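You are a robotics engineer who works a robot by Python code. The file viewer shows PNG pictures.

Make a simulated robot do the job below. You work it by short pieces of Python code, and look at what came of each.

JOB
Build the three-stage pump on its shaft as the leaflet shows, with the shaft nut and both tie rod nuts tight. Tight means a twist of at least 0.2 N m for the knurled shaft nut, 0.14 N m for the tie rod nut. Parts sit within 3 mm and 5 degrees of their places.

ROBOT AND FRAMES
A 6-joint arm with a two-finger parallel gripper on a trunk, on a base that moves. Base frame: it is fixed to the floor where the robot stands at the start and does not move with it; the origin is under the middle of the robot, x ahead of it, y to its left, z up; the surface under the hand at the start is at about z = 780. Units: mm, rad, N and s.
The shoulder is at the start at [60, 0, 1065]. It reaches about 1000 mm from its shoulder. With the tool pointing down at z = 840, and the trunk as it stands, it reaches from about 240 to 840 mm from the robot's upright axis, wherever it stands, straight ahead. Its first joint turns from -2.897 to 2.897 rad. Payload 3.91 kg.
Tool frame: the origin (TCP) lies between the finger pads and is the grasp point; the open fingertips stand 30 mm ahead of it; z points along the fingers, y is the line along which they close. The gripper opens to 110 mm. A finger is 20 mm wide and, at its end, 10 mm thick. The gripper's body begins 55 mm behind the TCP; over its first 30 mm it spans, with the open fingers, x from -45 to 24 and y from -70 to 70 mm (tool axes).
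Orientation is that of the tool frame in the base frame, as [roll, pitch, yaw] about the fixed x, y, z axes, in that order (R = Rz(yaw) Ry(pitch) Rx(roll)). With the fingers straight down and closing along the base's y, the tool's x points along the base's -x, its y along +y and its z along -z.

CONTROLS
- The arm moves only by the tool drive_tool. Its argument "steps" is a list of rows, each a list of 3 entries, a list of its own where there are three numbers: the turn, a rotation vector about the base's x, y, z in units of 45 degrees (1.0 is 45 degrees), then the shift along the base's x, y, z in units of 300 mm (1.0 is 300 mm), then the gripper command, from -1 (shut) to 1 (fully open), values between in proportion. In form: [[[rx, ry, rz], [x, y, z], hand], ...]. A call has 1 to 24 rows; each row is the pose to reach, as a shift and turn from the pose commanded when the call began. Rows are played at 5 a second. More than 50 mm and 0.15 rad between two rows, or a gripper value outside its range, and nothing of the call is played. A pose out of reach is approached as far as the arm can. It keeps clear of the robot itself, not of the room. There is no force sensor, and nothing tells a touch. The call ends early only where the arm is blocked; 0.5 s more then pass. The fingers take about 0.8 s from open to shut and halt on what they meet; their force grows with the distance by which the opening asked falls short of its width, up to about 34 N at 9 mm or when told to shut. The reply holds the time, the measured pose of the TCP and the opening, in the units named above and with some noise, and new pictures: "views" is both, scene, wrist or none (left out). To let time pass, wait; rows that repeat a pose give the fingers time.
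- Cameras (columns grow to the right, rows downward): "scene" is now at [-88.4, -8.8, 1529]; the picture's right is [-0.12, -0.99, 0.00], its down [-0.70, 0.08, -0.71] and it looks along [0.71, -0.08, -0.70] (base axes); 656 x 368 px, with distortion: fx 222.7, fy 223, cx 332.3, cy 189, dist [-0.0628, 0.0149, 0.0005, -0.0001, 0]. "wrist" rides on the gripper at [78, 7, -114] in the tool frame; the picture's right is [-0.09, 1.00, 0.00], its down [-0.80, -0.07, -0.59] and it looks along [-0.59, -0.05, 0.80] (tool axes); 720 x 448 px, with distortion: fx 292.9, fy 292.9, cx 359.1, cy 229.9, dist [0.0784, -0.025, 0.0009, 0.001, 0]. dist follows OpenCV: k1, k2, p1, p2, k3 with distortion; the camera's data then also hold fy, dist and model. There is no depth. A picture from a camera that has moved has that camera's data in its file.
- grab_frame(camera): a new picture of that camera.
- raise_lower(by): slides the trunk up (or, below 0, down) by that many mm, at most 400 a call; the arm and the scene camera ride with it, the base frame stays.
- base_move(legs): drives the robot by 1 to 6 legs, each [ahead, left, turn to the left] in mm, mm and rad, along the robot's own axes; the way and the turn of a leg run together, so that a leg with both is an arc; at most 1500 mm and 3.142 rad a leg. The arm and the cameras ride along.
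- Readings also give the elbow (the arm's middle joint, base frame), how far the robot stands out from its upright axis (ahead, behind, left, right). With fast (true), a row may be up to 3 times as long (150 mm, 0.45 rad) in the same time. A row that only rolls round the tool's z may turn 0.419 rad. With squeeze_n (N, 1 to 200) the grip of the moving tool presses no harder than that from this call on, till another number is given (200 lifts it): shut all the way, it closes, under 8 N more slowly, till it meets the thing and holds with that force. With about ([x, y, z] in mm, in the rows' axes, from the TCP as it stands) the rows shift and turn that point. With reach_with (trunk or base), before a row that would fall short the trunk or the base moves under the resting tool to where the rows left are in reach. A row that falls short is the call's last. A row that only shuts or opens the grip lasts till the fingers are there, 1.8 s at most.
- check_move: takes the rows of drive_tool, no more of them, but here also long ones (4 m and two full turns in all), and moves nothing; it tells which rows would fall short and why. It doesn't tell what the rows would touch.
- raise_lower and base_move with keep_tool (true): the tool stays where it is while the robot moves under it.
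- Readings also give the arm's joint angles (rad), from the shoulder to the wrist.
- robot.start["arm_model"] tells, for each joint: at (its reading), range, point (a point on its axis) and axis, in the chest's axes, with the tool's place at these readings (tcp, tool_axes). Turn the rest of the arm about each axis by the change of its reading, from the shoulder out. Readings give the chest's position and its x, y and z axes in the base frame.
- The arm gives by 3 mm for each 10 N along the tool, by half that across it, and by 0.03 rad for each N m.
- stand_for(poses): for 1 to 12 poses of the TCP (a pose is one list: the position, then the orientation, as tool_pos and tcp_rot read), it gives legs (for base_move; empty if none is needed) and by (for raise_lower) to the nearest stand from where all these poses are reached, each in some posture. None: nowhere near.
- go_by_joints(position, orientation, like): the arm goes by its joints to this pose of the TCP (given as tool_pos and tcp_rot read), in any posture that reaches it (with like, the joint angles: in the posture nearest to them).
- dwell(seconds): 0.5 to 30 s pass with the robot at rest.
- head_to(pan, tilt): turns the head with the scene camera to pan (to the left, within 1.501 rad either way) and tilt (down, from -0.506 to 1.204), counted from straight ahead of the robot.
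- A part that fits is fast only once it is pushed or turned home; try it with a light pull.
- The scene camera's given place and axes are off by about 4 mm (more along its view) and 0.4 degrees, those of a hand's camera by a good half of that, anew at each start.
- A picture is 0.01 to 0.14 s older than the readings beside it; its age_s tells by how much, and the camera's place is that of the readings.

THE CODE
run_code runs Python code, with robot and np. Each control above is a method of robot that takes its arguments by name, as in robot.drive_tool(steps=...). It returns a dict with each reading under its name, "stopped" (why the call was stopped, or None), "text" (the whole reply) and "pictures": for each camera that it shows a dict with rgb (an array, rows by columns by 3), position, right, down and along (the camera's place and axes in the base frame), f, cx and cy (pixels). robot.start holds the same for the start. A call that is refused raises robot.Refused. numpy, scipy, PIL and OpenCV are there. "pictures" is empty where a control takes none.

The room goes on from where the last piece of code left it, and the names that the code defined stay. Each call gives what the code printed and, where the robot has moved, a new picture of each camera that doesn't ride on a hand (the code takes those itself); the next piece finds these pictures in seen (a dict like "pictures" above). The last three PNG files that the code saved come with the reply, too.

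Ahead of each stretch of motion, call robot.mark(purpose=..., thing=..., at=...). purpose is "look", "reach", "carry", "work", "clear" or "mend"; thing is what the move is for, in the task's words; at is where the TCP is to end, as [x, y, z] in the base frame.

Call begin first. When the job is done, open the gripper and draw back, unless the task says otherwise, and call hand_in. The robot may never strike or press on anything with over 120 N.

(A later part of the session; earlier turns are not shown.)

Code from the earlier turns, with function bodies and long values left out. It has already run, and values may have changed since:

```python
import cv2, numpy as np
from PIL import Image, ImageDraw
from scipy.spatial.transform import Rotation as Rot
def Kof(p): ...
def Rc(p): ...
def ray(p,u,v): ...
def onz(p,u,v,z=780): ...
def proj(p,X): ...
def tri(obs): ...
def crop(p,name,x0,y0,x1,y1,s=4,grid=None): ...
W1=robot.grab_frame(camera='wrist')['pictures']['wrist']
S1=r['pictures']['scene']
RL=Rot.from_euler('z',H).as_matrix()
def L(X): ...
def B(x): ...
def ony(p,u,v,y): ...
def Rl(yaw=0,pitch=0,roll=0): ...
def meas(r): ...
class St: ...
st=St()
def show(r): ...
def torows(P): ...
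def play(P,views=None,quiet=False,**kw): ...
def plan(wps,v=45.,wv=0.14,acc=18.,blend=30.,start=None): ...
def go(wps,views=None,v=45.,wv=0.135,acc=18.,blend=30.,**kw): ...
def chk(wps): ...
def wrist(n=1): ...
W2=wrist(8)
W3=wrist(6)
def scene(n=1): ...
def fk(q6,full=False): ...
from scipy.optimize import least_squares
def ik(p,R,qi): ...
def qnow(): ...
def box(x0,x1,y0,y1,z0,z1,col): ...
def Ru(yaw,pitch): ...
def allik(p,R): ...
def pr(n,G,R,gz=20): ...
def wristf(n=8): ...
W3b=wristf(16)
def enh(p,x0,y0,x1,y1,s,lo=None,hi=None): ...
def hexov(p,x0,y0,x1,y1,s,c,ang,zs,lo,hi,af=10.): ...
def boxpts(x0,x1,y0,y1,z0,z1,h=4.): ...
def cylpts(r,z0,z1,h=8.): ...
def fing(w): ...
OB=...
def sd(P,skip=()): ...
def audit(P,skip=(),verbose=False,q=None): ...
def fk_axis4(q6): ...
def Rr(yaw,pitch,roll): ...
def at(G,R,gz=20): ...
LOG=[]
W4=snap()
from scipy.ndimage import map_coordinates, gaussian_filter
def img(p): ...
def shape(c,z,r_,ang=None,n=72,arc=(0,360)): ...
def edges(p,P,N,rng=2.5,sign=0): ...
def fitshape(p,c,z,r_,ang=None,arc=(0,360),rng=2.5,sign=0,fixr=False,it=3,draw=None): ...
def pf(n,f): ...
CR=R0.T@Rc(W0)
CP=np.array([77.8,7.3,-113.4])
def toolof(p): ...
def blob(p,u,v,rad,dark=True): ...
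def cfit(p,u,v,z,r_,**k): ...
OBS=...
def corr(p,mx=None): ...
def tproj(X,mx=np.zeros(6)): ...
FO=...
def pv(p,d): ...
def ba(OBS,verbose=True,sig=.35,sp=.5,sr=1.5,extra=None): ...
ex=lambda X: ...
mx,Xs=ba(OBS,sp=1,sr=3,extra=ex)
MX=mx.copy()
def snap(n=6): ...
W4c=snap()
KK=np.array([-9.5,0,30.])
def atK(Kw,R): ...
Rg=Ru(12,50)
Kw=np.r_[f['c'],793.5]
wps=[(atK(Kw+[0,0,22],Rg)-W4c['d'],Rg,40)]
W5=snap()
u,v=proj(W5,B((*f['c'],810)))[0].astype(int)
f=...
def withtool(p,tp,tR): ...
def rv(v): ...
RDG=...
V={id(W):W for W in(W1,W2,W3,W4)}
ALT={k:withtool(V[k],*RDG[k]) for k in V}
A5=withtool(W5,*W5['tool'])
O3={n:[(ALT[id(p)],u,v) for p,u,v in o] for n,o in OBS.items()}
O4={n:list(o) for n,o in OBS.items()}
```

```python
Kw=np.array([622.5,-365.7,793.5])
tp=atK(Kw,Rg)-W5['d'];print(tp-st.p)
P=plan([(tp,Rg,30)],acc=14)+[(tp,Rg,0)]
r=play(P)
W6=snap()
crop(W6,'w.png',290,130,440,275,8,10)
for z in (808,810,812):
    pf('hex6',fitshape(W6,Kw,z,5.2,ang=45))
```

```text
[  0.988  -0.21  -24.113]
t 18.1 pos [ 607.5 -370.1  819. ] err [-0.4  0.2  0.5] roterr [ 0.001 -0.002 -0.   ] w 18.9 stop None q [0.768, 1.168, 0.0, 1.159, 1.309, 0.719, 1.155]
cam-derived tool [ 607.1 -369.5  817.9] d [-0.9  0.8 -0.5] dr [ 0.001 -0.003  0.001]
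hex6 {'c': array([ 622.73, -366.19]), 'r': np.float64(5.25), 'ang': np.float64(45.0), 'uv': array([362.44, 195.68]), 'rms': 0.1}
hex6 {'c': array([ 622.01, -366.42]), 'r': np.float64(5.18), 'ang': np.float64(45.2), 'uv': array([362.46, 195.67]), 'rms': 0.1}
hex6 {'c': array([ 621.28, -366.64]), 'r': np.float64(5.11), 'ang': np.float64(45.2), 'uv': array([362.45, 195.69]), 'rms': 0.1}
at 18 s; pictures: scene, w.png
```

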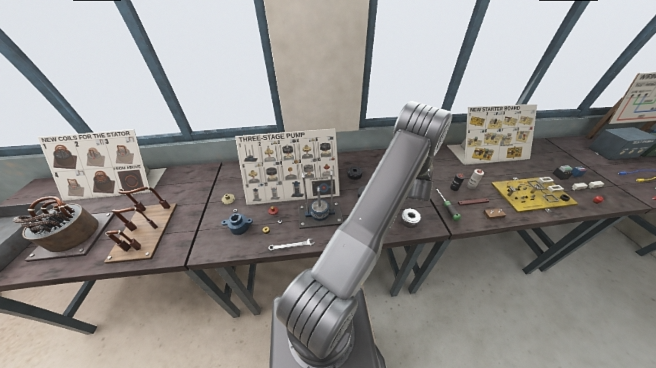

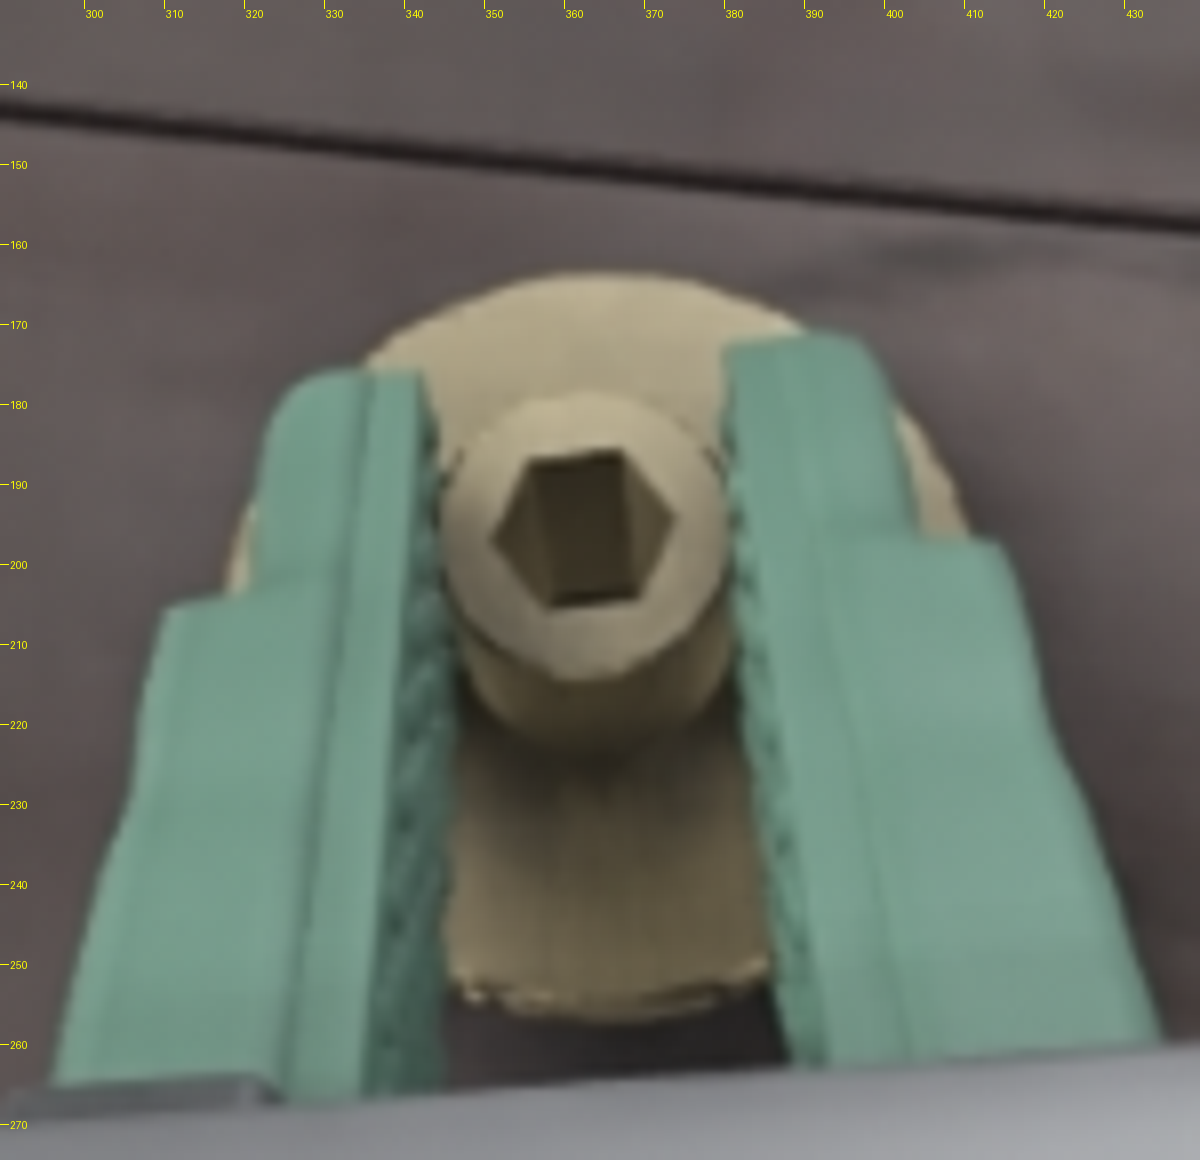

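```python
for z in(806,810): pf('hub6',fitshape(W6,(622,-366.4),z,9.5,arc=(130,250)));pf('disc6',fitshape(W6,(622,-366.4),z-20,27.5,arc=(-20,45)))
f=fitshape(W6,Kw,810,5.2,ang=45)
HT=W6['tR'].T@(np.r_[f['c'],810]-W6['tp']);HR=W6['tR'].T@Rot.from_euler('z',f['ang']-60,degrees=True).as_matrix();print(HT)
def holdpose(X,R): return np.array(X,float)-R@HT      # TCP for the held part's reference point at X
Rp=Ru(27,50);dirv=np.array([np.cos(np.radians(27)),np.sin(np.radians(27)),0])
SH=np.array([523,-33.3,0])
end=SH-46*dirv+[0,0,988]
wps=[(holdpose((622,-366,870),Rg),Rg,0),(holdpose((490,-230,960),Ru(22,50)),Ru(22,50),0),(holdpose(SH-100*dirv+[0,0,988],Rp),Rp,0),(holdpose(end,Rp),Rp,0)]
P=plan(wps);audit(P,skip=('impR',))
H_=np.array([p+R@HT for p,R,w in P]);print('imp-rodR',(np.hypot(H_[:,0]-523,H_[:,1]+83)-31.5).min())
robot.mark(purpose='carry',thing='first impeller',at=B(holdpose(SH+[0,0,867],Rp)).tolist())
r=play(P);del OB['impR']
W7=snap()
crop(W7,'w.png',100,0,620,280,3,20)
```

```text
hub6 {'c': array([ 621.62, -366.37]), 'r': np.float64(8.21), 'ang': np.float64(0.0), 'uv': array([362.67, 199.05]), 'rms': 0.33}
disc6 {'c': array([ 624.28, -365.66]), 'r': np.float64(27.12), 'ang': np.float64(0.0), 'uv': array([364.01, 206.17]), 'rms': 0.13}
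hub6 {'c': array([ 620.32, -366.78]), 'r': np.float64(8.07), 'ang': np.float64(0.0), 'uv': array([362.67, 198.88]), 'rms': 0.33}
disc6 {'c': array([ 623.04, -366.05]), 'r': np.float64(26.42), 'ang': np.float64(0.0), 'uv': array([364.02, 206.1 ]), 'rms': 0.13}
[ 3.698  0.102 16.806]
rows 13 q end [ 25.  26. 112.  83.  37.  59.] maxstep [5. 5. 7. 3. 3. 4.] lim margin [120.  52.  37.  81.  68. 101.] min|q5| 37.0
{'fing-table': 22.6, 'fing-rodR': 32.5, 'wrist-grey': 36.6, 'body-grey': 40.3, 'fing-shaft': 45.2, 'body-table': 50.4}
imp-rodR 18.60253325921652
t 21.2 pos [467.3 -60.  997.4] err [-1.1  1.   1.4] roterr [0.002 0.    0.002] w 18.9 stop None q [0.431, 0.45, 0.0, 1.96, 1.445, 0.651, 1.047]
cam-derived tool [465.7 -59.2 998. ] d [-2.6  1.8  2. ] dr [-0.003  0.001  0.004]
at 21 s; pictures: scene, w.png
```

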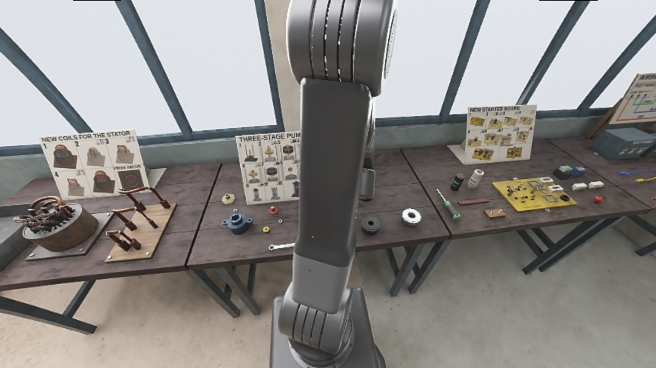

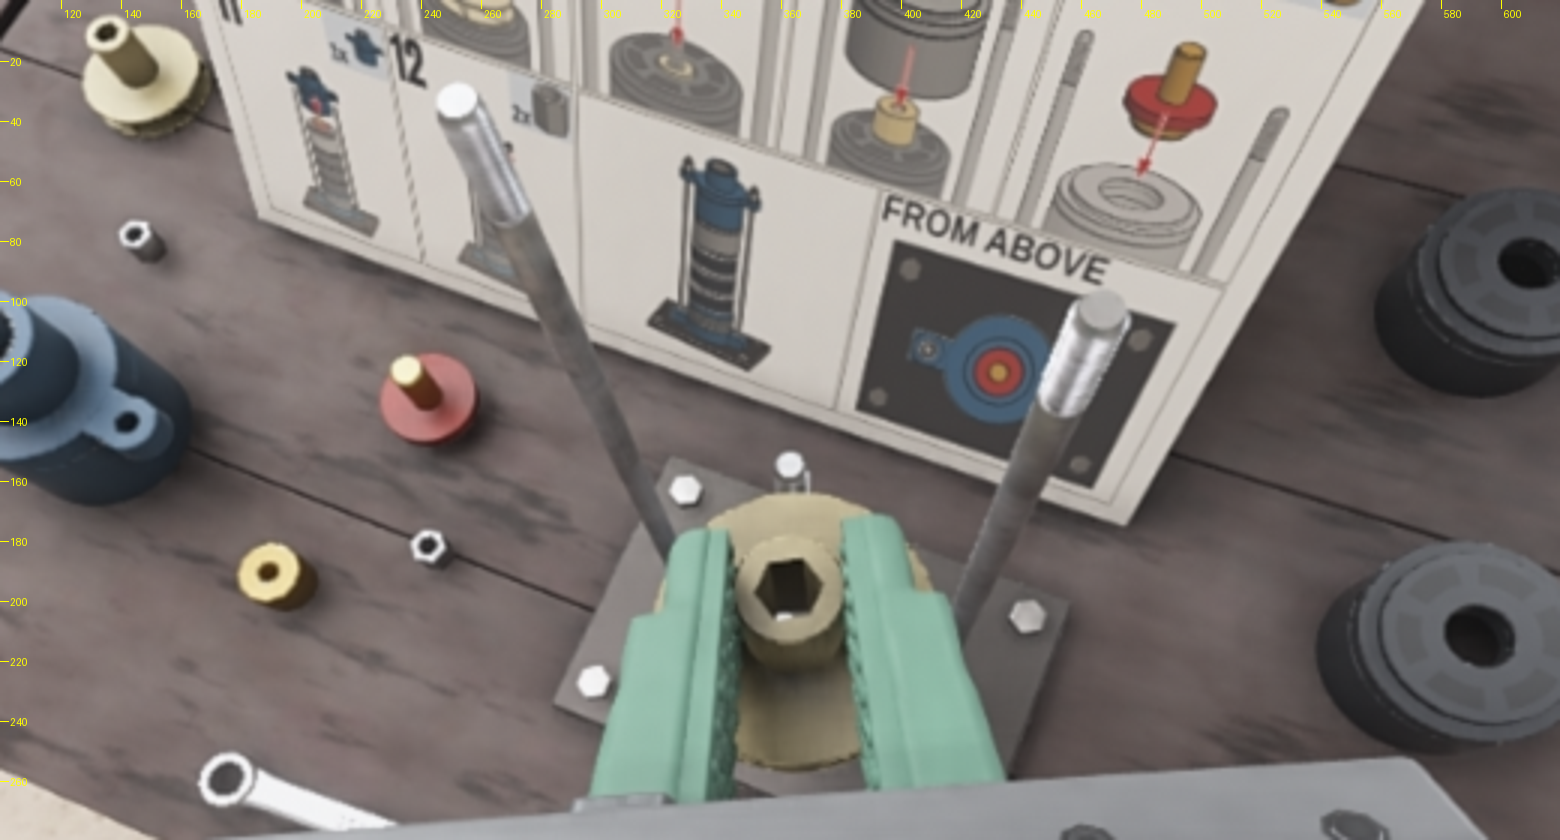

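```python
def tiles(items,s=10,h=24,name='w.png',per=4):
    T=[]
    for it in items:
        p,u,v=it[:3];x0,y0=int(u)-h,int(v)-h
        I=np.pad(img(p),((h*2,h*2),(h*2,h*2),(0,0)));a=I[y0+2*h:y0+4*h,x0+2*h:x0+4*h]
        im=Image.fromarray(np.clip(cv2.resize(a,None,fx=s,fy=s,interpolation=cv2.INTER_CUBIC),0,255).astype(np.uint8));d=ImageDraw.Draw(im)
        d.text((3,3),f'{x0},{y0}',fill=(255,255,0))
        for P in it[3:]:
            for a_,b_ in (proj(p,B(P))-[x0,y0]+.5)*s: d.ellipse([a_-1,b_-1,a_+1,b_+1],fill=(255,0,0))
        T.append(np.array(im))
    while len(T)%per: T.append(T[0]*0)
    Image.fromarray(np.vstack([np.hstack(T[i:i+per]) for i in range(0,len(T),per)])).save(name)
F={}
F['rodL']=fitshape(W7,L(onz(W7,252,33,1024)),1024,3.3,rng=2,sign=-1);F['rodR']=fitshape(W7,L(onz(W7,466.5,103,1024)),1024,3.3,rng=2);F['shaft']=fitshape(W7,L(onz(W7,362.8,154.3,947)),947,3.3,rng=1.5,sign=-1)
F['hex']=fitshape(W7,(W7['tp']+W7['tR']@HT),(W7['tp']+W7['tR']@HT)[2],5.2,ang=0)
for n,(u,v) in dict(bLF=(328,162.5),bRF=(441.7,204.5),bLN=(297.3,226.5)).items(): F[n]=fitshape(W7,L(onz(W7,u,v,794)),794,5.6,ang=0,rng=2,sign=-1)
for n in F: pf(n,F[n])
tiles([(W7,*F[n]['uv'],F[n]['P']) for n in F]+[(W7,146,24)])
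```

```text
rodL {'c': array([519.35,  16.92]), 'r': np.float64(2.98), 'ang': np.float64(0.0), 'uv': array([251.74,  32.94]), 'rms': 0.1}
rodR {'c': array([519.6 , -81.63]), 'r': np.float64(3.77), 'ang': np.float64(0.0), 'uv': array([465.59, 103.82]), 'rms': 0.89}
shaft {'c': array([520.28, -32.17]), 'r': np.float64(3.08), 'ang': np.float64(0.0), 'uv': array([362.76, 154.36]), 'rms': 0.11}
hex {'c': array([479.39, -52.33]), 'r': np.float64(5.11), 'ang': np.float64(0.4), 'uv': array([362.49, 195.56]), 'rms': 0.47}
bLF {'c': array([564.42,  43.55]), 'r': np.float64(6.04), 'ang': np.float64(-0.1), 'uv': array([328.02, 162.74]), 'rms': 0.09}
bRF {'c': array([ 566.06, -105.7 ]), 'r': np.float64(6.22), 'ang': np.float64(0.8), 'uv': array([442.15, 204.86]), 'rms': 0.08}
bLN {'c': array([474.95,  42.59]), 'r': np.float64(6.02), 'ang': np.float64(1.4), 'uv': array([297.37, 226.64]), 'rms': 0.12}
at 21 s; pictures: w.png
```

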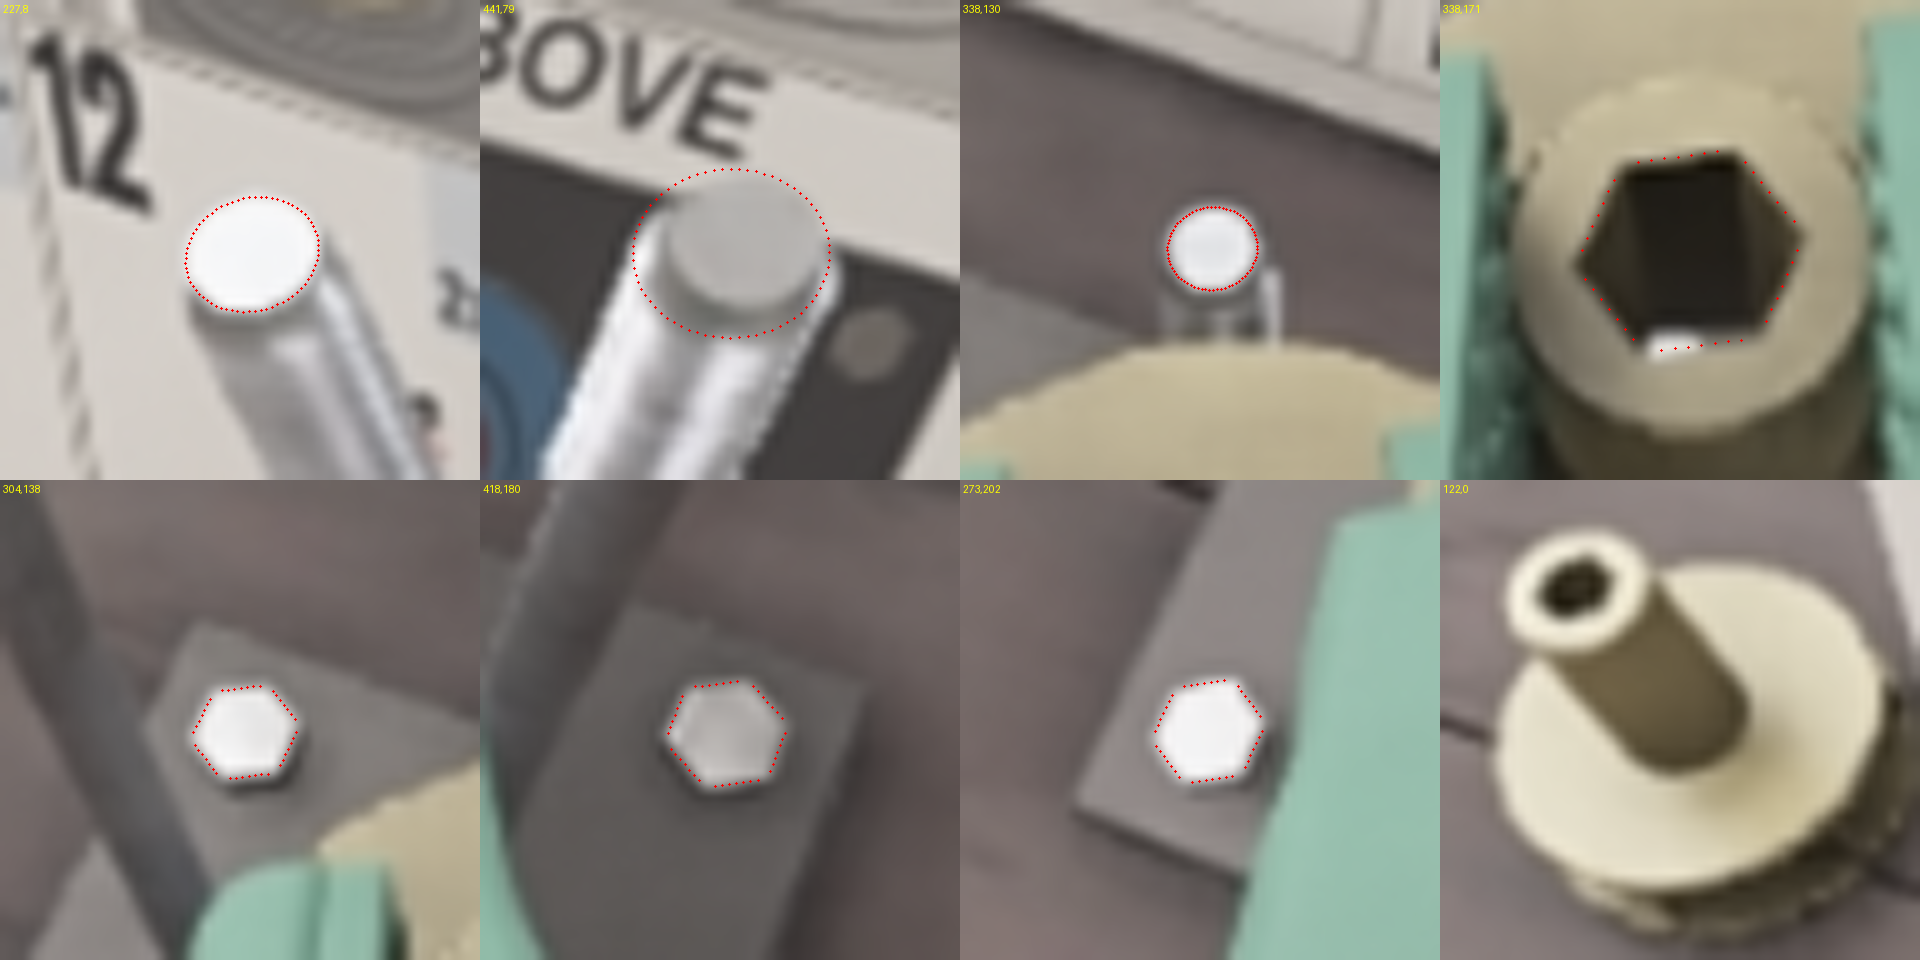

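```python
f=fitshape(W7,L(onz(W7,466,103,1024)),1024,3.0,rng=.8,fixr=True,it=1);pf('rodR',f)
W3c=corr(W3b);W2c=corr(W2);W1c=corr(W1)
def bolt(p,u,v): return tuple(fitshape(p,L(onz(p,u,v,794)),794,6,ang=0,rng=1.5,sign=-1)['uv'])
PO=[(W7,dict(rodL=(251.74,32.94),rodR=(466.0,103.0),shaft=(362.76,154.36),bLF=(328.02,162.74),bRF=(442.15,204.86),bLN=(297.37,226.64))),
    (W3c,dict(rodL=(387,243.7),rodR=(263.7,253.7),shaft=(331.3,199.3),bRN=bolt(W3c,277.3,116),bLF=bolt(W3c,391,168.5),bLN=bolt(W3c,390,105),base=cfit(W3c,336,156.5,837,30,sign=-1))),
    (W2c,dict(rodR=(15,137),rodL=(196,122.3),shaft=(129,26))),
    (W1c,dict(bRN=OBS['b1'][1][1:],bLF=OBS['b2'][1][1:])),(W4c,dict(bRF=bolt(W4c,24.5,206)))]
print(PO[1][1],fitshape(W3c,L(onz(W3c,336,156.5,837)),837,30,sign=-1)['r'])
def model(m):
    x,y,a,zb,zr,zs,zq,bx,by,ry=m;Rz=Rot.from_euler('z',a,degrees=True).as_matrix()
    D=dict(rodL=(0,ry,zr),rodR=(0,-ry,zr),shaft=(0,0,zs),base=(0,0,zq),bLF=(bx,by,zb),bRF=(bx,-by,zb),bLN=(-bx,by,zb),bRN=(-bx,-by,zb))
    return {k:Rz@np.array(v,float)+[x,y,0] for k,v in D.items()}
def pumpba(PO,fix=True):
    def res(x):
        M=model(x[:10]);out=[]
        for i,(p,o) in enumerate(PO):
            q=pv(p,x[10+6*i:16+6*i])
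            for k,uv in o.items(): out+=list((proj(q,B(M[k]))[0]-uv)/.25)
        return np.r_[out,(x[10:].reshape(-1,6)/np.array([1.2]*3+[4]*3)).ravel()]
    s=least_squares(res,np.r_[521.5,-33,0,794,1024,947,837,45,75,50,np.zeros(6*len(PO))],loss='soft_l1')
    C=np.sqrt(np.diag(np.linalg.inv(s.jac.T@s.jac)));print(s.x[:10],'\n',C[:10],'\n',s.x[10:].reshape(-1,6).round(1),'\n',(s.fun[:-6*len(PO)]*.25).round(1));return s.x
xx=pumpba(PO)
```

```text
rodR {'c': array([520.28, -81.71]), 'r': np.float64(3.0), 'ang': np.float64(0.0), 'uv': array([466.4 , 102.45]), 'rms': 0.44}
{'rodL': (387, 243.7), 'rodR': (263.7, 253.7), 'shaft': (331.3, 199.3), 'bRN': (np.float64(277.45), np.float64(116.16)), 'bLF': (np.float64(390.99), np.float64(168.82)), 'bLN': (np.float64(389.88), np.float64(105.44)), 'base': (np.float64(336.22), np.float64(157.96))} 30.93
[ 521.985  -32.593    0.415  792.837 1023.058  946.333  841.021   44.921
   74.988   49.809] 
 [1.097 0.813 0.158 1.634 0.874 1.158 1.656 0.228 0.32  0.272] 
 [[ 1.3 -0.3  0.5 -2.1  0.5 -2. ]
 [-1.   0.6  0.   8.5 -4.2 -1.2]
 [-0.7 -0.5 -0.3  4.2  2.7  1.4]
 [-0.   0.1 -0.4  3.7  1.3 -0.6]
 [ 0.6  0.2  0.2  1.1 -1.3 -1.9]] 
 [ 0.   0.1  0.1 -0.1 -0.3 -0.1  0.1 -0.1  0.   0.3 -0.  -0.1  0.2 -0.
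 -0.1 -0.3 -0.1  0.3  0.  -0.   0.1  0.1 -0.1 -0.  -0.  -0.   0.   0.1
 -0.1  0.   0.1 -0.1  0.1 -0.  -0.1  0.  -0.  -0. ]
at 21 s; pictures: none, as the robot has not moved
```

```python
PM=xx[:10].copy();PM[7:10]=45,75,50;PM[4]=1023.2;M=model(PM);SH=np.array([PM[0],PM[1],0.])
def rodedges(p,c,z0,z1,r_=4.,n=10):
    cam=L(p['position']);P=[];N=[]
    d=cam[:2]-c[:2];D=np.linalg.norm(d);a0=np.arctan2(d[1],d[0]);b=np.arccos(r_/D)
    for sg in(1,-1):
        nn=np.array([np.cos(a0+sg*b),np.sin(a0+sg*b),0])
        for z in np.linspace(z0,z1,n): P.append(np.array([c[0],c[1],z])+r_*nn);N.append(nn)
    return np.array(P),np.array(N)
def occl(p,uv):
    I=img(p);g=(I[...,1]>I[...,0]*1.18+3)&(I[...,1]>I[...,2]*1.03)
    g=cv2.dilate(g.astype(np.uint8),np.ones((9,9),np.uint8))>0
    u,v=np.round(uv).astype(int).T;ok=(u>4)&(u<715)&(v>4)&(v<277-(u-165)*24/410-4)
    return ok&~g[np.clip(v,0,447),np.clip(u,0,719)]
def locate(p,bolts=('bLF','bRF','bLN','bRN'),tops=('rodL','rodR'),rodz=(985,1020),d0=None,name='w.png',hide=None,extra=(),rng0=4):
    d=np.zeros(6) if d0 is None else np.array(d0,float);I=img(p)
    for it,rng in enumerate((rng0,2.5,1.5,1.0)):
        q=pv(p,d);S=[]
        for k in('rodL','rodR'):
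            if rodz:
                P,N=rodedges(q,M[k],*rodz,n=14);S.append((P,N,np.tile([0,0,1.],(len(P),1)),1.))
        for k in tops:
            a0=np.degrees(np.arctan2(*(M[k]-L(q['position']))[1::-1]))
            P,N=shape(M[k],M[k][2],3.0,n=14,arc=(a0-55,a0+60));S.append((P,N,np.cross([0,0,1],N),1.))
        for k in bolts:
            P,N=shape(M[k],M[k][2],6.15,ang=PM[2]);S.append((P[1::3],N[1::3],np.cross([0,0,1],N[1::3]),1.))
        for P,N in extra: S.append((P,N,np.cross([0,0,1],N),1.))
        P,N,T=[np.vstack([s[i] for s in S]) for i in range(3)]
        uv=proj(q,B(P));ok=occl(p,uv)
        if hide is not None: ok&=~hide(uv)
        P,N,T,uv=P[ok],N[ok],T[ok],uv[ok]
        t=proj(q,B(P+.1*T))-uv;t/=np.linalg.norm(t,axis=1)[:,None];n=np.c_[t[:,1],-t[:,0]]
        s=np.arange(-rng-1,rng+1.01,.1);Q=uv[:,None]+n[:,None]*s[None,:,None]
        Vv=np.stack([map_coordinates(I[...,c],[Q[...,1],Q[...,0]],order=1,mode='nearest') for c in range(3)],-1)
        G=np.linalg.norm(gaussian_filter(Vv,(0,5,0),order=(0,1,0)),axis=2)*10
        k=G[:,10:-10].argmax(1)+10;E=uv+n*s[k][:,None];g=G[np.arange(len(k)),k];wt=np.clip(g/25,0,1)
        fn=lambda x:np.r_[((proj(pv(p,x),B(P))-E)*n).sum(1)*wt/.5,x/np.array([2.]*3+[5.]*3)]
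        so=least_squares(fn,d,loss='cauchy',diff_step=1e-3,x_scale=1.);d=so.x
    q=pv(p,d);print('locate d',d.round(2),'n',len(P),'med res',np.median(np.abs(so.fun[:-6]*.5)).round(2))
    Rd=Rot.from_rotvec(d[3:]/1000).as_matrix();cam=L(p['position'])
    q['tR']=Rd@p['tR'];q['tp']=cam+d[:3]+Rd@(p['tp']-cam);q['dd']=d
    if name:
        im=crop(p,name,100,0,620,280,3);dr=ImageDraw.Draw(im)
        for a,b in(proj(q,B(P))-[100,0]+.5)*3: dr.ellipse([a-1,b-1,a+1,b+1],fill=(255,0,0))
        im.save(name)
    return q
def held(q):
    X=q['tp']+q['tR']@HT;R=q['tR']@HR;e=Rot.from_matrix(R).as_rotvec()
    print('held at',X.round(2),'off axis',(X-SH)[:2].round(2),'tilt mrad',(e[:2]*1000).round(1),'yaw',np.degrees(e[2]).round(1));return X,R
def cmdfor(q,X,yaw=None,gain=1.):
    """commanded pose that brings the held part upright to X"""
    X0=q['tp']+q['tR']@HT;R0=q['tR']@HR
    if yaw is None: yaw=np.degrees(Rot.from_matrix(R0).as_rotvec()[2])
    dR=Rot.from_rotvec(gain*Rot.from_matrix(Rot.from_euler('z',yaw,degrees=True).as_matrix()@R0.T).as_rotvec()).as_matrix()
    cp,cR=q['cmd'];Rn=dR@cR
    return cp+cR@HT+(np.array(X,float)-X0)-Rn@HT,Rn
Q7=locate(W7,bolts=('bLF','bRF','bLN'),tops=('rodL','rodR','shaft'),name=None);held(Q7)
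p1,R1=cmdfor(Q7,SH+[0,0,981],PM[2])
P=plan([(p1+[0,0,6]-dirv*8,R1,0),(p1,R1,0)],acc=14,blend=6);audit(P)
r=play(P)
W8=snap();Q8=locate(W8,d0=Q7['dd']);held(Q8)
```

```text
locate d [ 1.01  0.16  0.58 -2.82  0.37 -4.75] n 137 med res 0.12
held at [480.41 -52.8  990.47] off axis [-41.58 -20.2 ] tilt mrad [-7.4  4.4] yaw 0.1
rows 4 q end [ 19.  30. 108.  86.  34.  60.] maxstep [2. 1. 2. 1. 1. 1.] lim margin [140.  88.  41.  78.  78. 111.] min|q5| 34.0
{'fing-shaft': 13.5, 'body-rodR': 22.4, 'fing-rodR': 25.1, 'fing-rodL': 31.6, 'wrist-rodR': 52.4, 'body-rodL': 63.7}
t 22.5 pos [509.4 -39.9 986.7] err [-0.6  1.1  0.3] roterr [ 0.002 -0.     0.005] w 18.9 stop None q [0.342, 0.529, 0.0, 1.88, 1.508, 0.604, 1.051]
cam-derived tool [508.9 -40.7 985.8] d [-1.   0.2 -0.6] dr [-0.001 -0.001  0.006]
locate d [ 2.03  0.51 -1.69  1.06  2.95 -7.17] n 101 med res 0.18
held at [524.33 -33.33 976.16] off axis [ 2.34 -0.74] tilt mrad [5.7 0.4] yaw 0.4
at 23 s; pictures: scene, w.png
```

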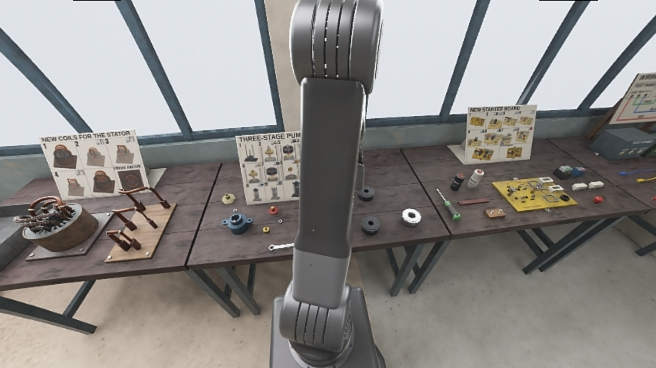

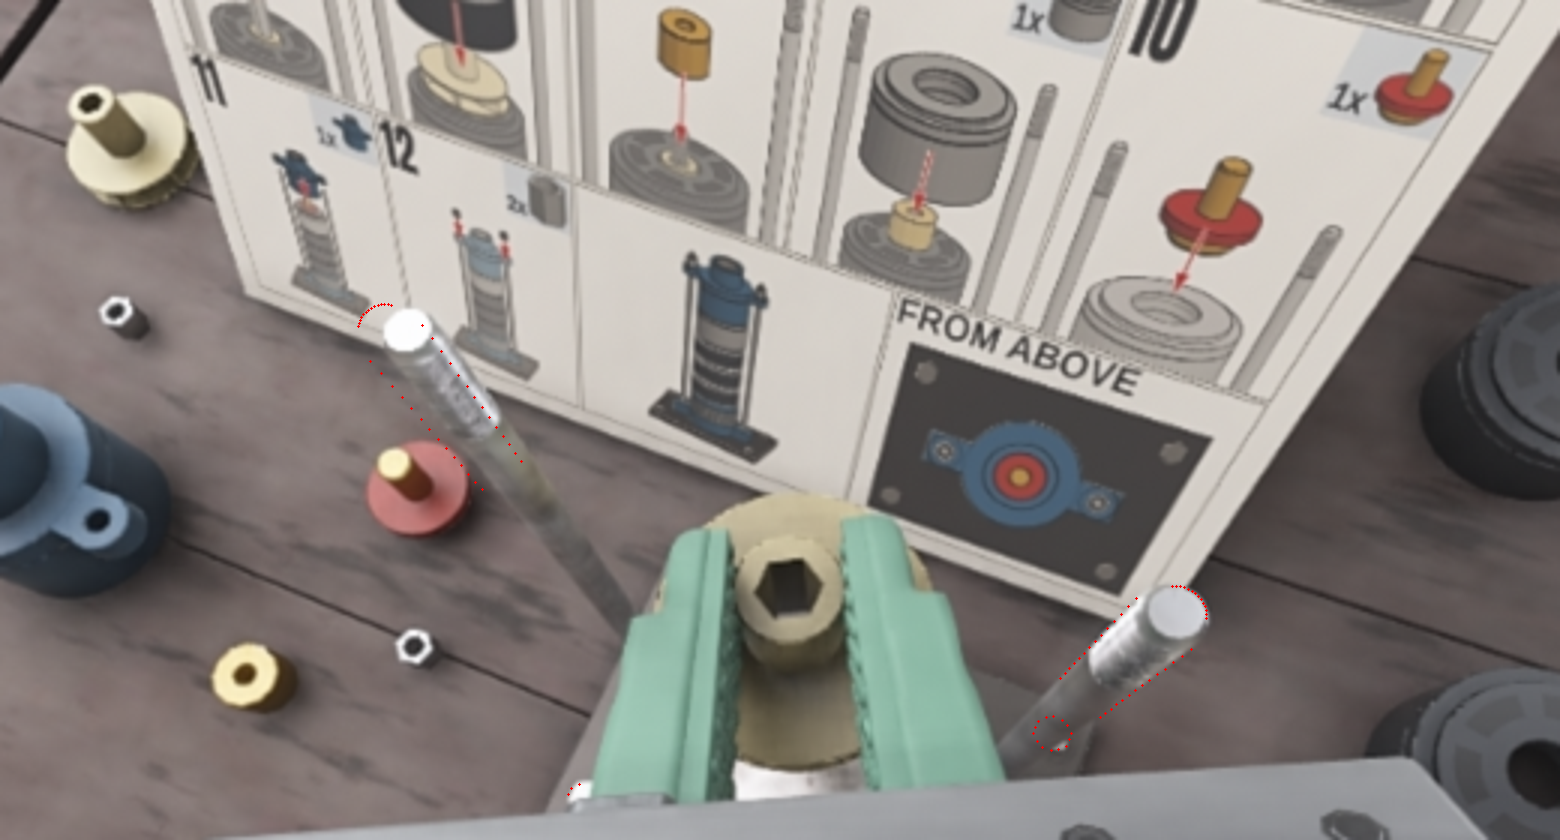

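```python
def init_d(p,pts):
    fn=lambda x:np.r_[np.concatenate([(proj(pv(p,x),B(M[k] if isinstance(k,str) else k))[0]-uv)/.4 for k,uv in pts]),x/np.array([2.]*3+[4.]*3)]
    s=least_squares(fn,np.zeros(6));print('init',s.x.round(2),(s.fun[:-6]*.4).round(1));return s.x
d0=init_d(W8,[('rodL',(235.3,109.7)),('rodR',(491.8,203.7))])
Q8=locate(W8,d0=d0,bolts=(),rodz=(900,1019),rng0=1.5);held(Q8)
```

```text
init [ 0.19  0.93  1.2   1.28 -0.28 -1.14] [ 0.  -0.1 -0.   0. ]
locate d [ 0.2   1.8   1.52 -4.93  1.56 -4.12] n 72 med res 0.21
held at [522.6  -32.75 979.26] off axis [ 0.62 -0.16] tilt mrad [-0.3 -0.9] yaw 0.5
at 23 s; pictures: w.png
```

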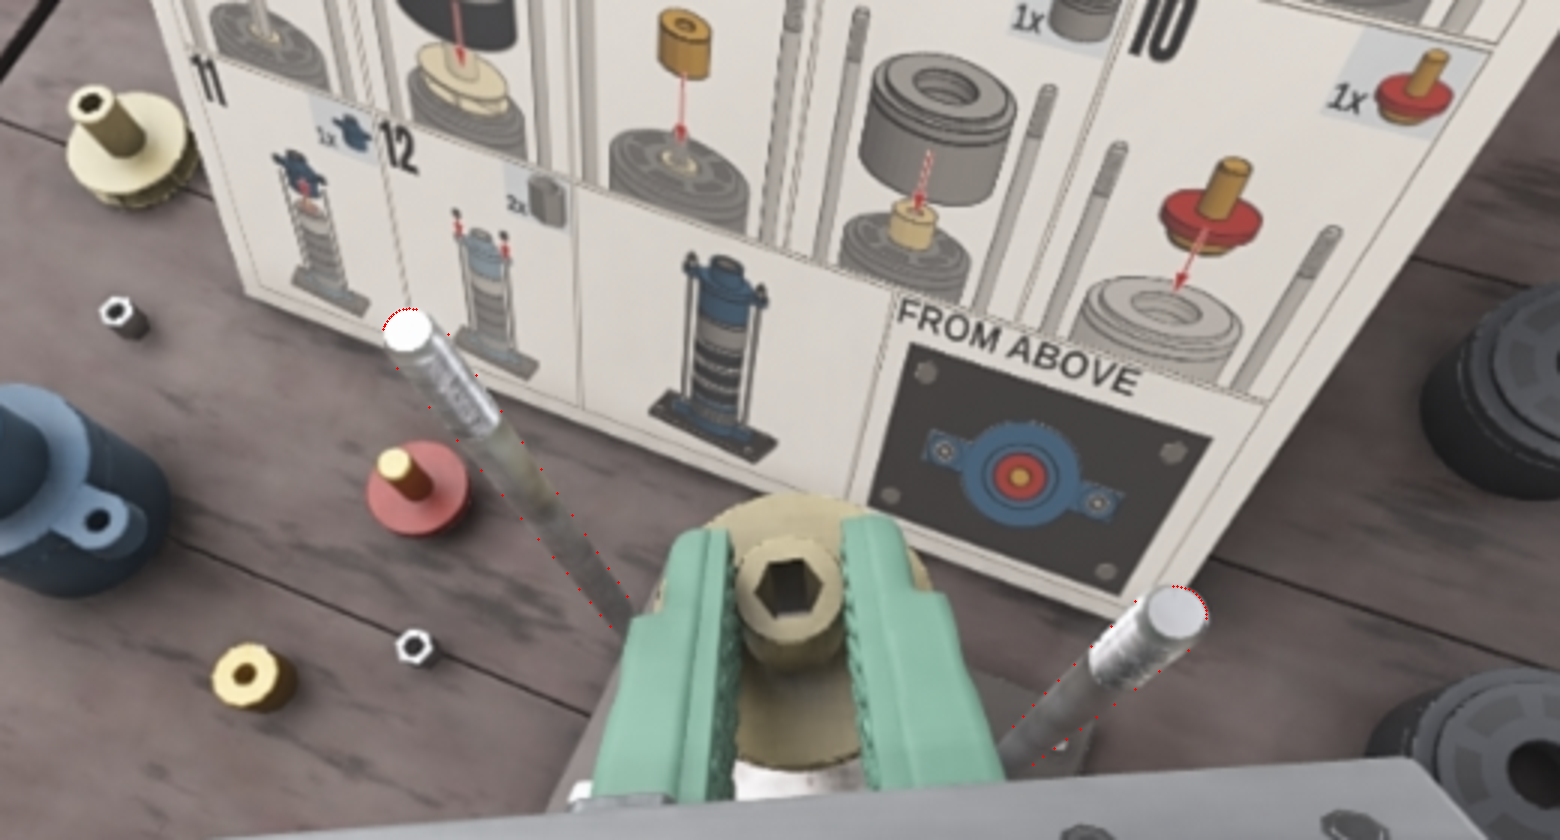

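```python
p1,R1=cmdfor(Q8,SH+[0,0,954],PM[2])
P=plan([(np.r_[p1[:2],st.p[2]-2],R1,0),(p1,R1,0)],v=6,wv=.05,acc=6,blend=1)
r=play(P)
def auto_d(p,guess=None):
    """find the rod tops by their round faces near where they are expected"""
    I=gaussian_filter(img(p),(1,1,0));gx=np.gradient(I,axis=1);gy=np.gradient(I,axis=0);pts=[]
    for k in('rodL','rodR'):
        c=proj(p,B(M[k]))[0]
        if not(10<c[0]<710 and 8<c[1]<262): continue
        P,N=shape(M[k],M[k][2],3.0,n=24);P2,N2=rodedges(p,M[k],1000,1020,n=8);P=np.vstack([P,P2]);N=np.vstack([N,N2])
        uv=proj(p,B(P));T=np.vstack([np.cross([0,0,1],N[:24]),np.tile([0,0,1.],(16,1))]);t=proj(p,B(P+.1*T))-uv;t/=np.linalg.norm(t,axis=1)[:,None];n=np.c_[t[:,1],-t[:,0]]
        best=(-1,None)
        for du in np.arange(-14,14.1,1):
            for dv in np.arange(-14,14.1,1):
                u=np.clip(np.round(uv[:,0]+du).astype(int),0,719);v=np.clip(np.round(uv[:,1]+dv).astype(int),0,447)
                sc=np.minimum(np.linalg.norm(gx[v,u]*n[:,:1]+gy[v,u]*n[:,1:],axis=1),20).sum()-0.3*(du*du+dv*dv)
                if sc>best[0]: best=(sc,c+[du,dv])
        pts.append((k,best[1]))
    return init_d(p,pts)
W9=snap();Q9=locate(W9,d0=auto_d(W9),bolts=(),rodz=(900,1019),rng0=2);held(Q9)
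crop(W9,'w2.png',320,150,410,270,8,10)
```

```text
t 23.9 pos [508.4 -42.5 961.1] err [-0.9 -1.7 -0. ] roterr [-0.001 -0.001 -0.004] w 18.9 stop None q [0.361, 0.597, 0.0, 1.895, 1.62, 0.609, 0.904]
cam-derived tool [506.3 -40.5 961.5] d [-3.   0.2  0.3] dr [-0.002 -0.001 -0.002]
init [ 1.15  0.6   0.96 -0.83 -0.52  1.83] [-0.   0.   0.  -0.1]
locate d [ 1.14  0.87  1.39 -4.37  0.32  3.41] n 82 med res 0.12
held at [520.99 -33.24 954.85] off axis [-1.   -0.65] tilt mrad [-0.3 -1.4] yaw 0.4
at 24 s; pictures: scene, w.png, w2.png
```

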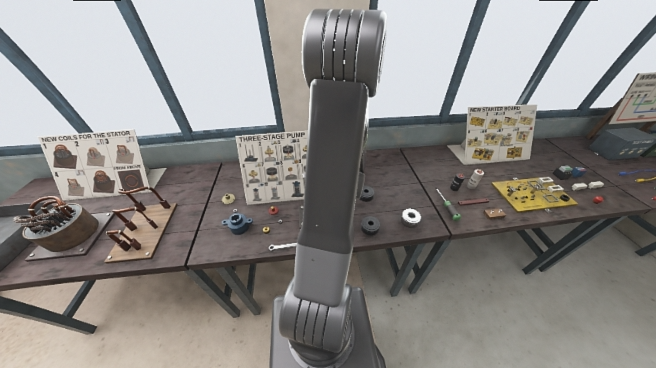

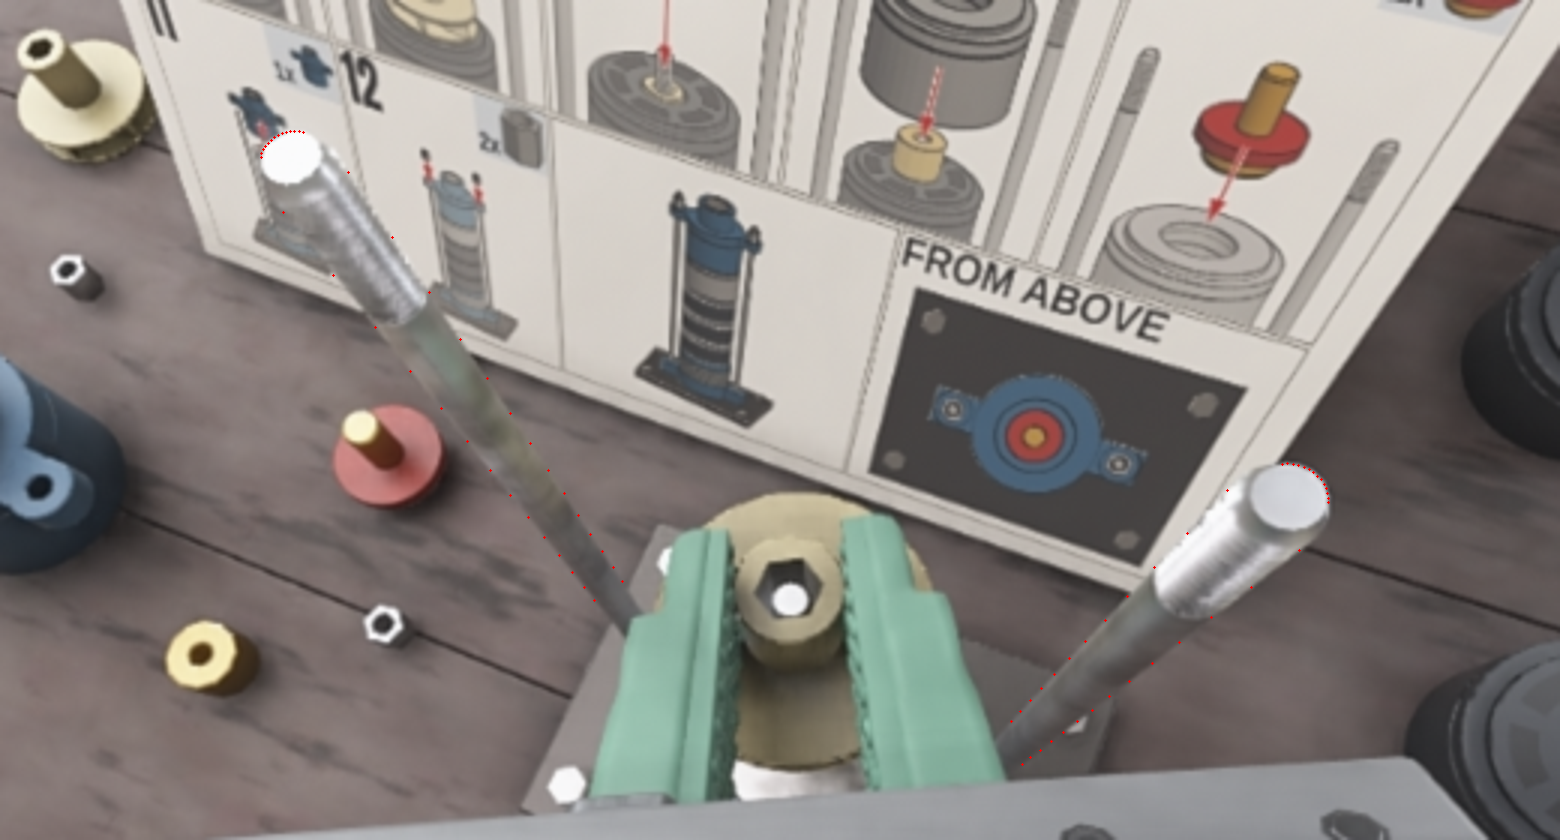

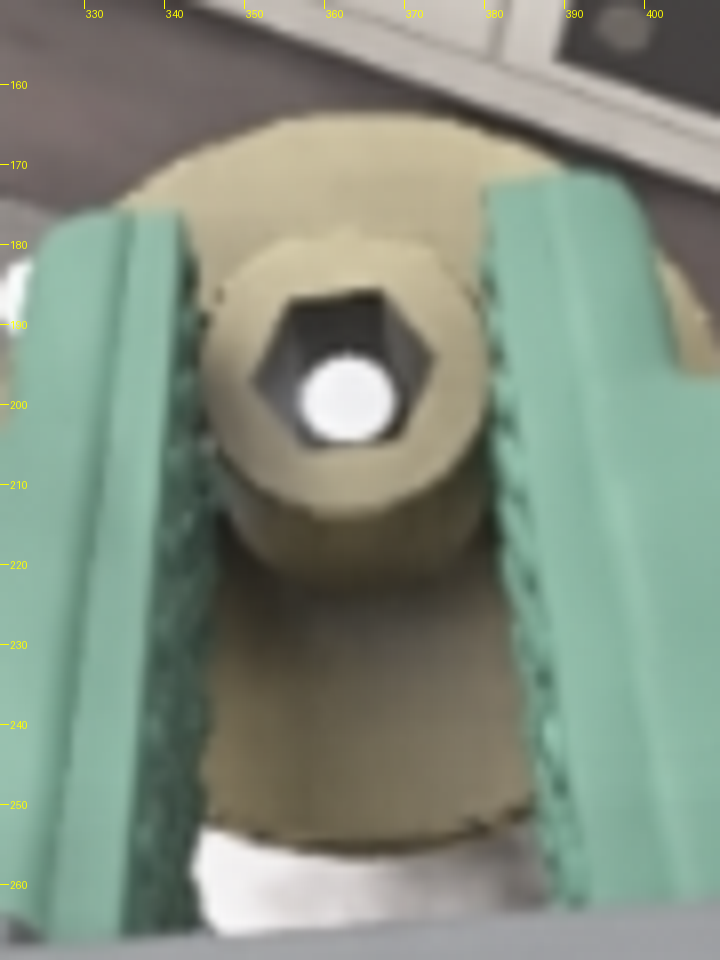

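```python
def inhand(q,r_=5.18):
    X=q['tp']+q['tR']@HT;f=fitshape(q,X,X[2],r_,ang=np.degrees(Rot.from_matrix(q['tR']@HR).as_rotvec()[2]),sign=1);print('in hand uv',f['uv'],'r',f['r'],'ang',f['ang'],'rms',f['rms']);return f
inhand(Q8);inhand(Q9)
p1,R1=cmdfor(Q9,SH+[-.4,-.25,941],PM[2],gain=0)
P=plan([(np.r_[p1[:2],st.p[2]-1],R1,0),(p1,R1,0)],v=5,wv=.05,acc=6,blend=1)
r=play(P)
W10=snap();Q10=locate(W10,d0=auto_d(W10),bolts=('bLN',),rodz=(900,1019),rng0=2);held(Q10);inhand(Q10)
crop(W10,'w2.png',320,150,410,270,8,10)
```

```text
in hand uv [362.48 195.59] r 5.12 ang 0.8 rms 0.39
in hand uv [362.48 195.8 ] r 5.2 ang 0.4 rms 0.15
t 24.7 pos [508.  -40.4 948. ] err [-2.  -0.   0.7] roterr [-0.001  0.002 -0.003] w 18.9 stop None q [0.37, 0.637, 0.0, 1.897, 1.665, 0.616, 0.836]
cam-derived tool [506.6 -40.2 946.7] d [-3.3  0.1 -0.6] dr [-0.003  0.001 -0.   ]
init [ 1.97 -0.16  1.59 -0.17 -0.74  0.13] [ 0. -0.]
locate d [ 0.73  1.16  3.73 -5.01  0.59 -4.48] n 91 med res 0.13
held at [521.02 -33.06 942.37] off axis [-0.96 -0.47] tilt mrad [-1.5  0.7] yaw 0.0
in hand uv [362.28 195.53] r 5.25 ang 0.0 rms 0.38
at 25 s; pictures: scene, w.png, w2.png
```

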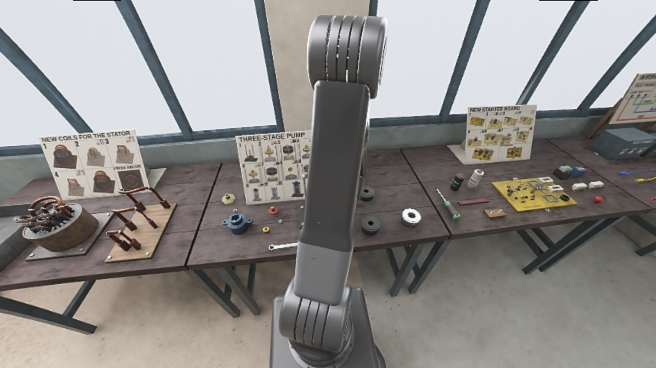

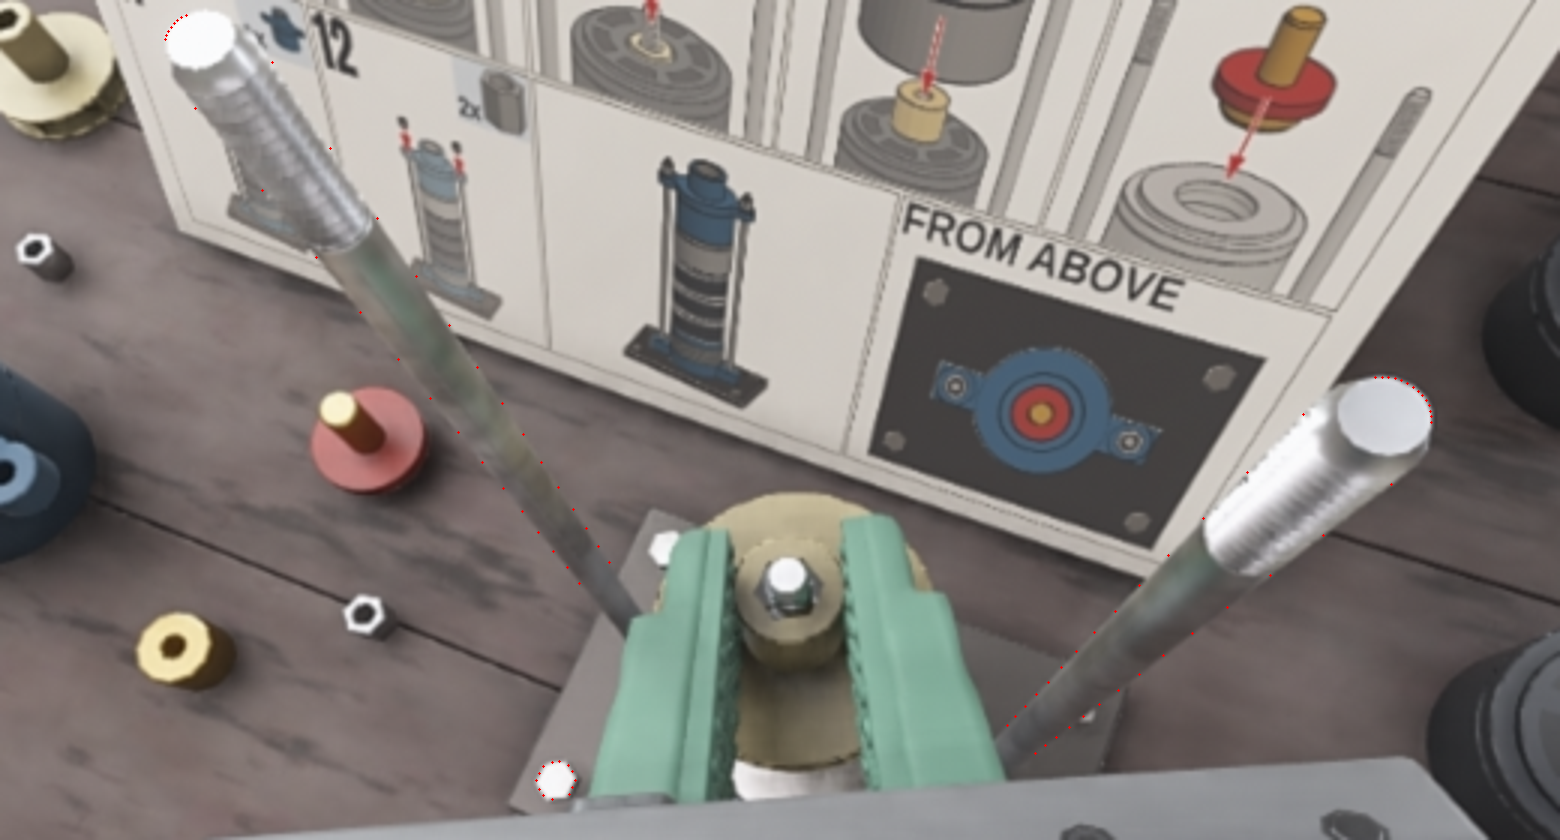

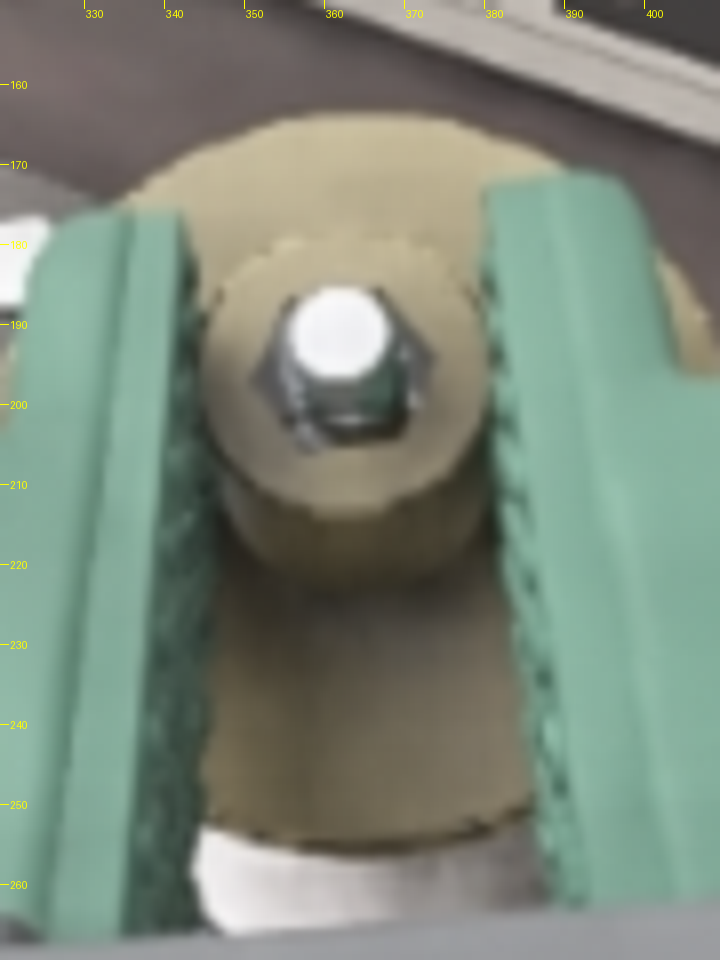

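```python
OB.update(rodR=(*M['rodR'][:2],4,1023.5),rodL=(*M['rodL'][:2],4,1023.5),shaft=(*SH[:2],5.8,946.5),base=(*SH[:2],36,841))
pT,RT=np.array([218.5,288.2,1183]),Rl()
im=crop(S1,'s.png',50,180,130,240,14);d=ImageDraw.Draw(im)
off=np.array([-4.8,2.9])
for (a,b,c),col in(((21,21,23),(255,0,0)),((15,15,25),(0,255,0))):
    C=np.array([[x,y,z] for x in(-a,a) for y in(-b,b) for z in(-c,0)],float)@CR.T+CP+MX[:3]
    uv=(proj(S1,B(C@RT.T+pT))+off-[50,180]+.5)*14
    for i in range(8):
        for k in(1,2,4):
            if i&k==0:d.line([tuple(uv[i]),tuple(uv[i|k])],fill=col)
im.save('s.png')
dz=874-942.4
Pd=[(Q10['tp']+[0,0,z],Q10['tR'],19) for z in np.linspace(0,dz,8)];audit(Pd,skip=('shaft',))
```

```text
rows 8 q end [ 23.  48. 109. 109.  39.  29.] maxstep [0. 2. 0. 2. 1. 3.] lim margin [141.  70.  43.  55.  76. 124.] min|q5| 35.0
{'cam-rodR': 7.2, 'fing-base': 14.0, 'fing-rodR': 16.4, 'body-rodR': 16.9, 'fing-rodL': 22.8, 'wrist-rodR': 34.3}
at 25 s; pictures: s.png
```

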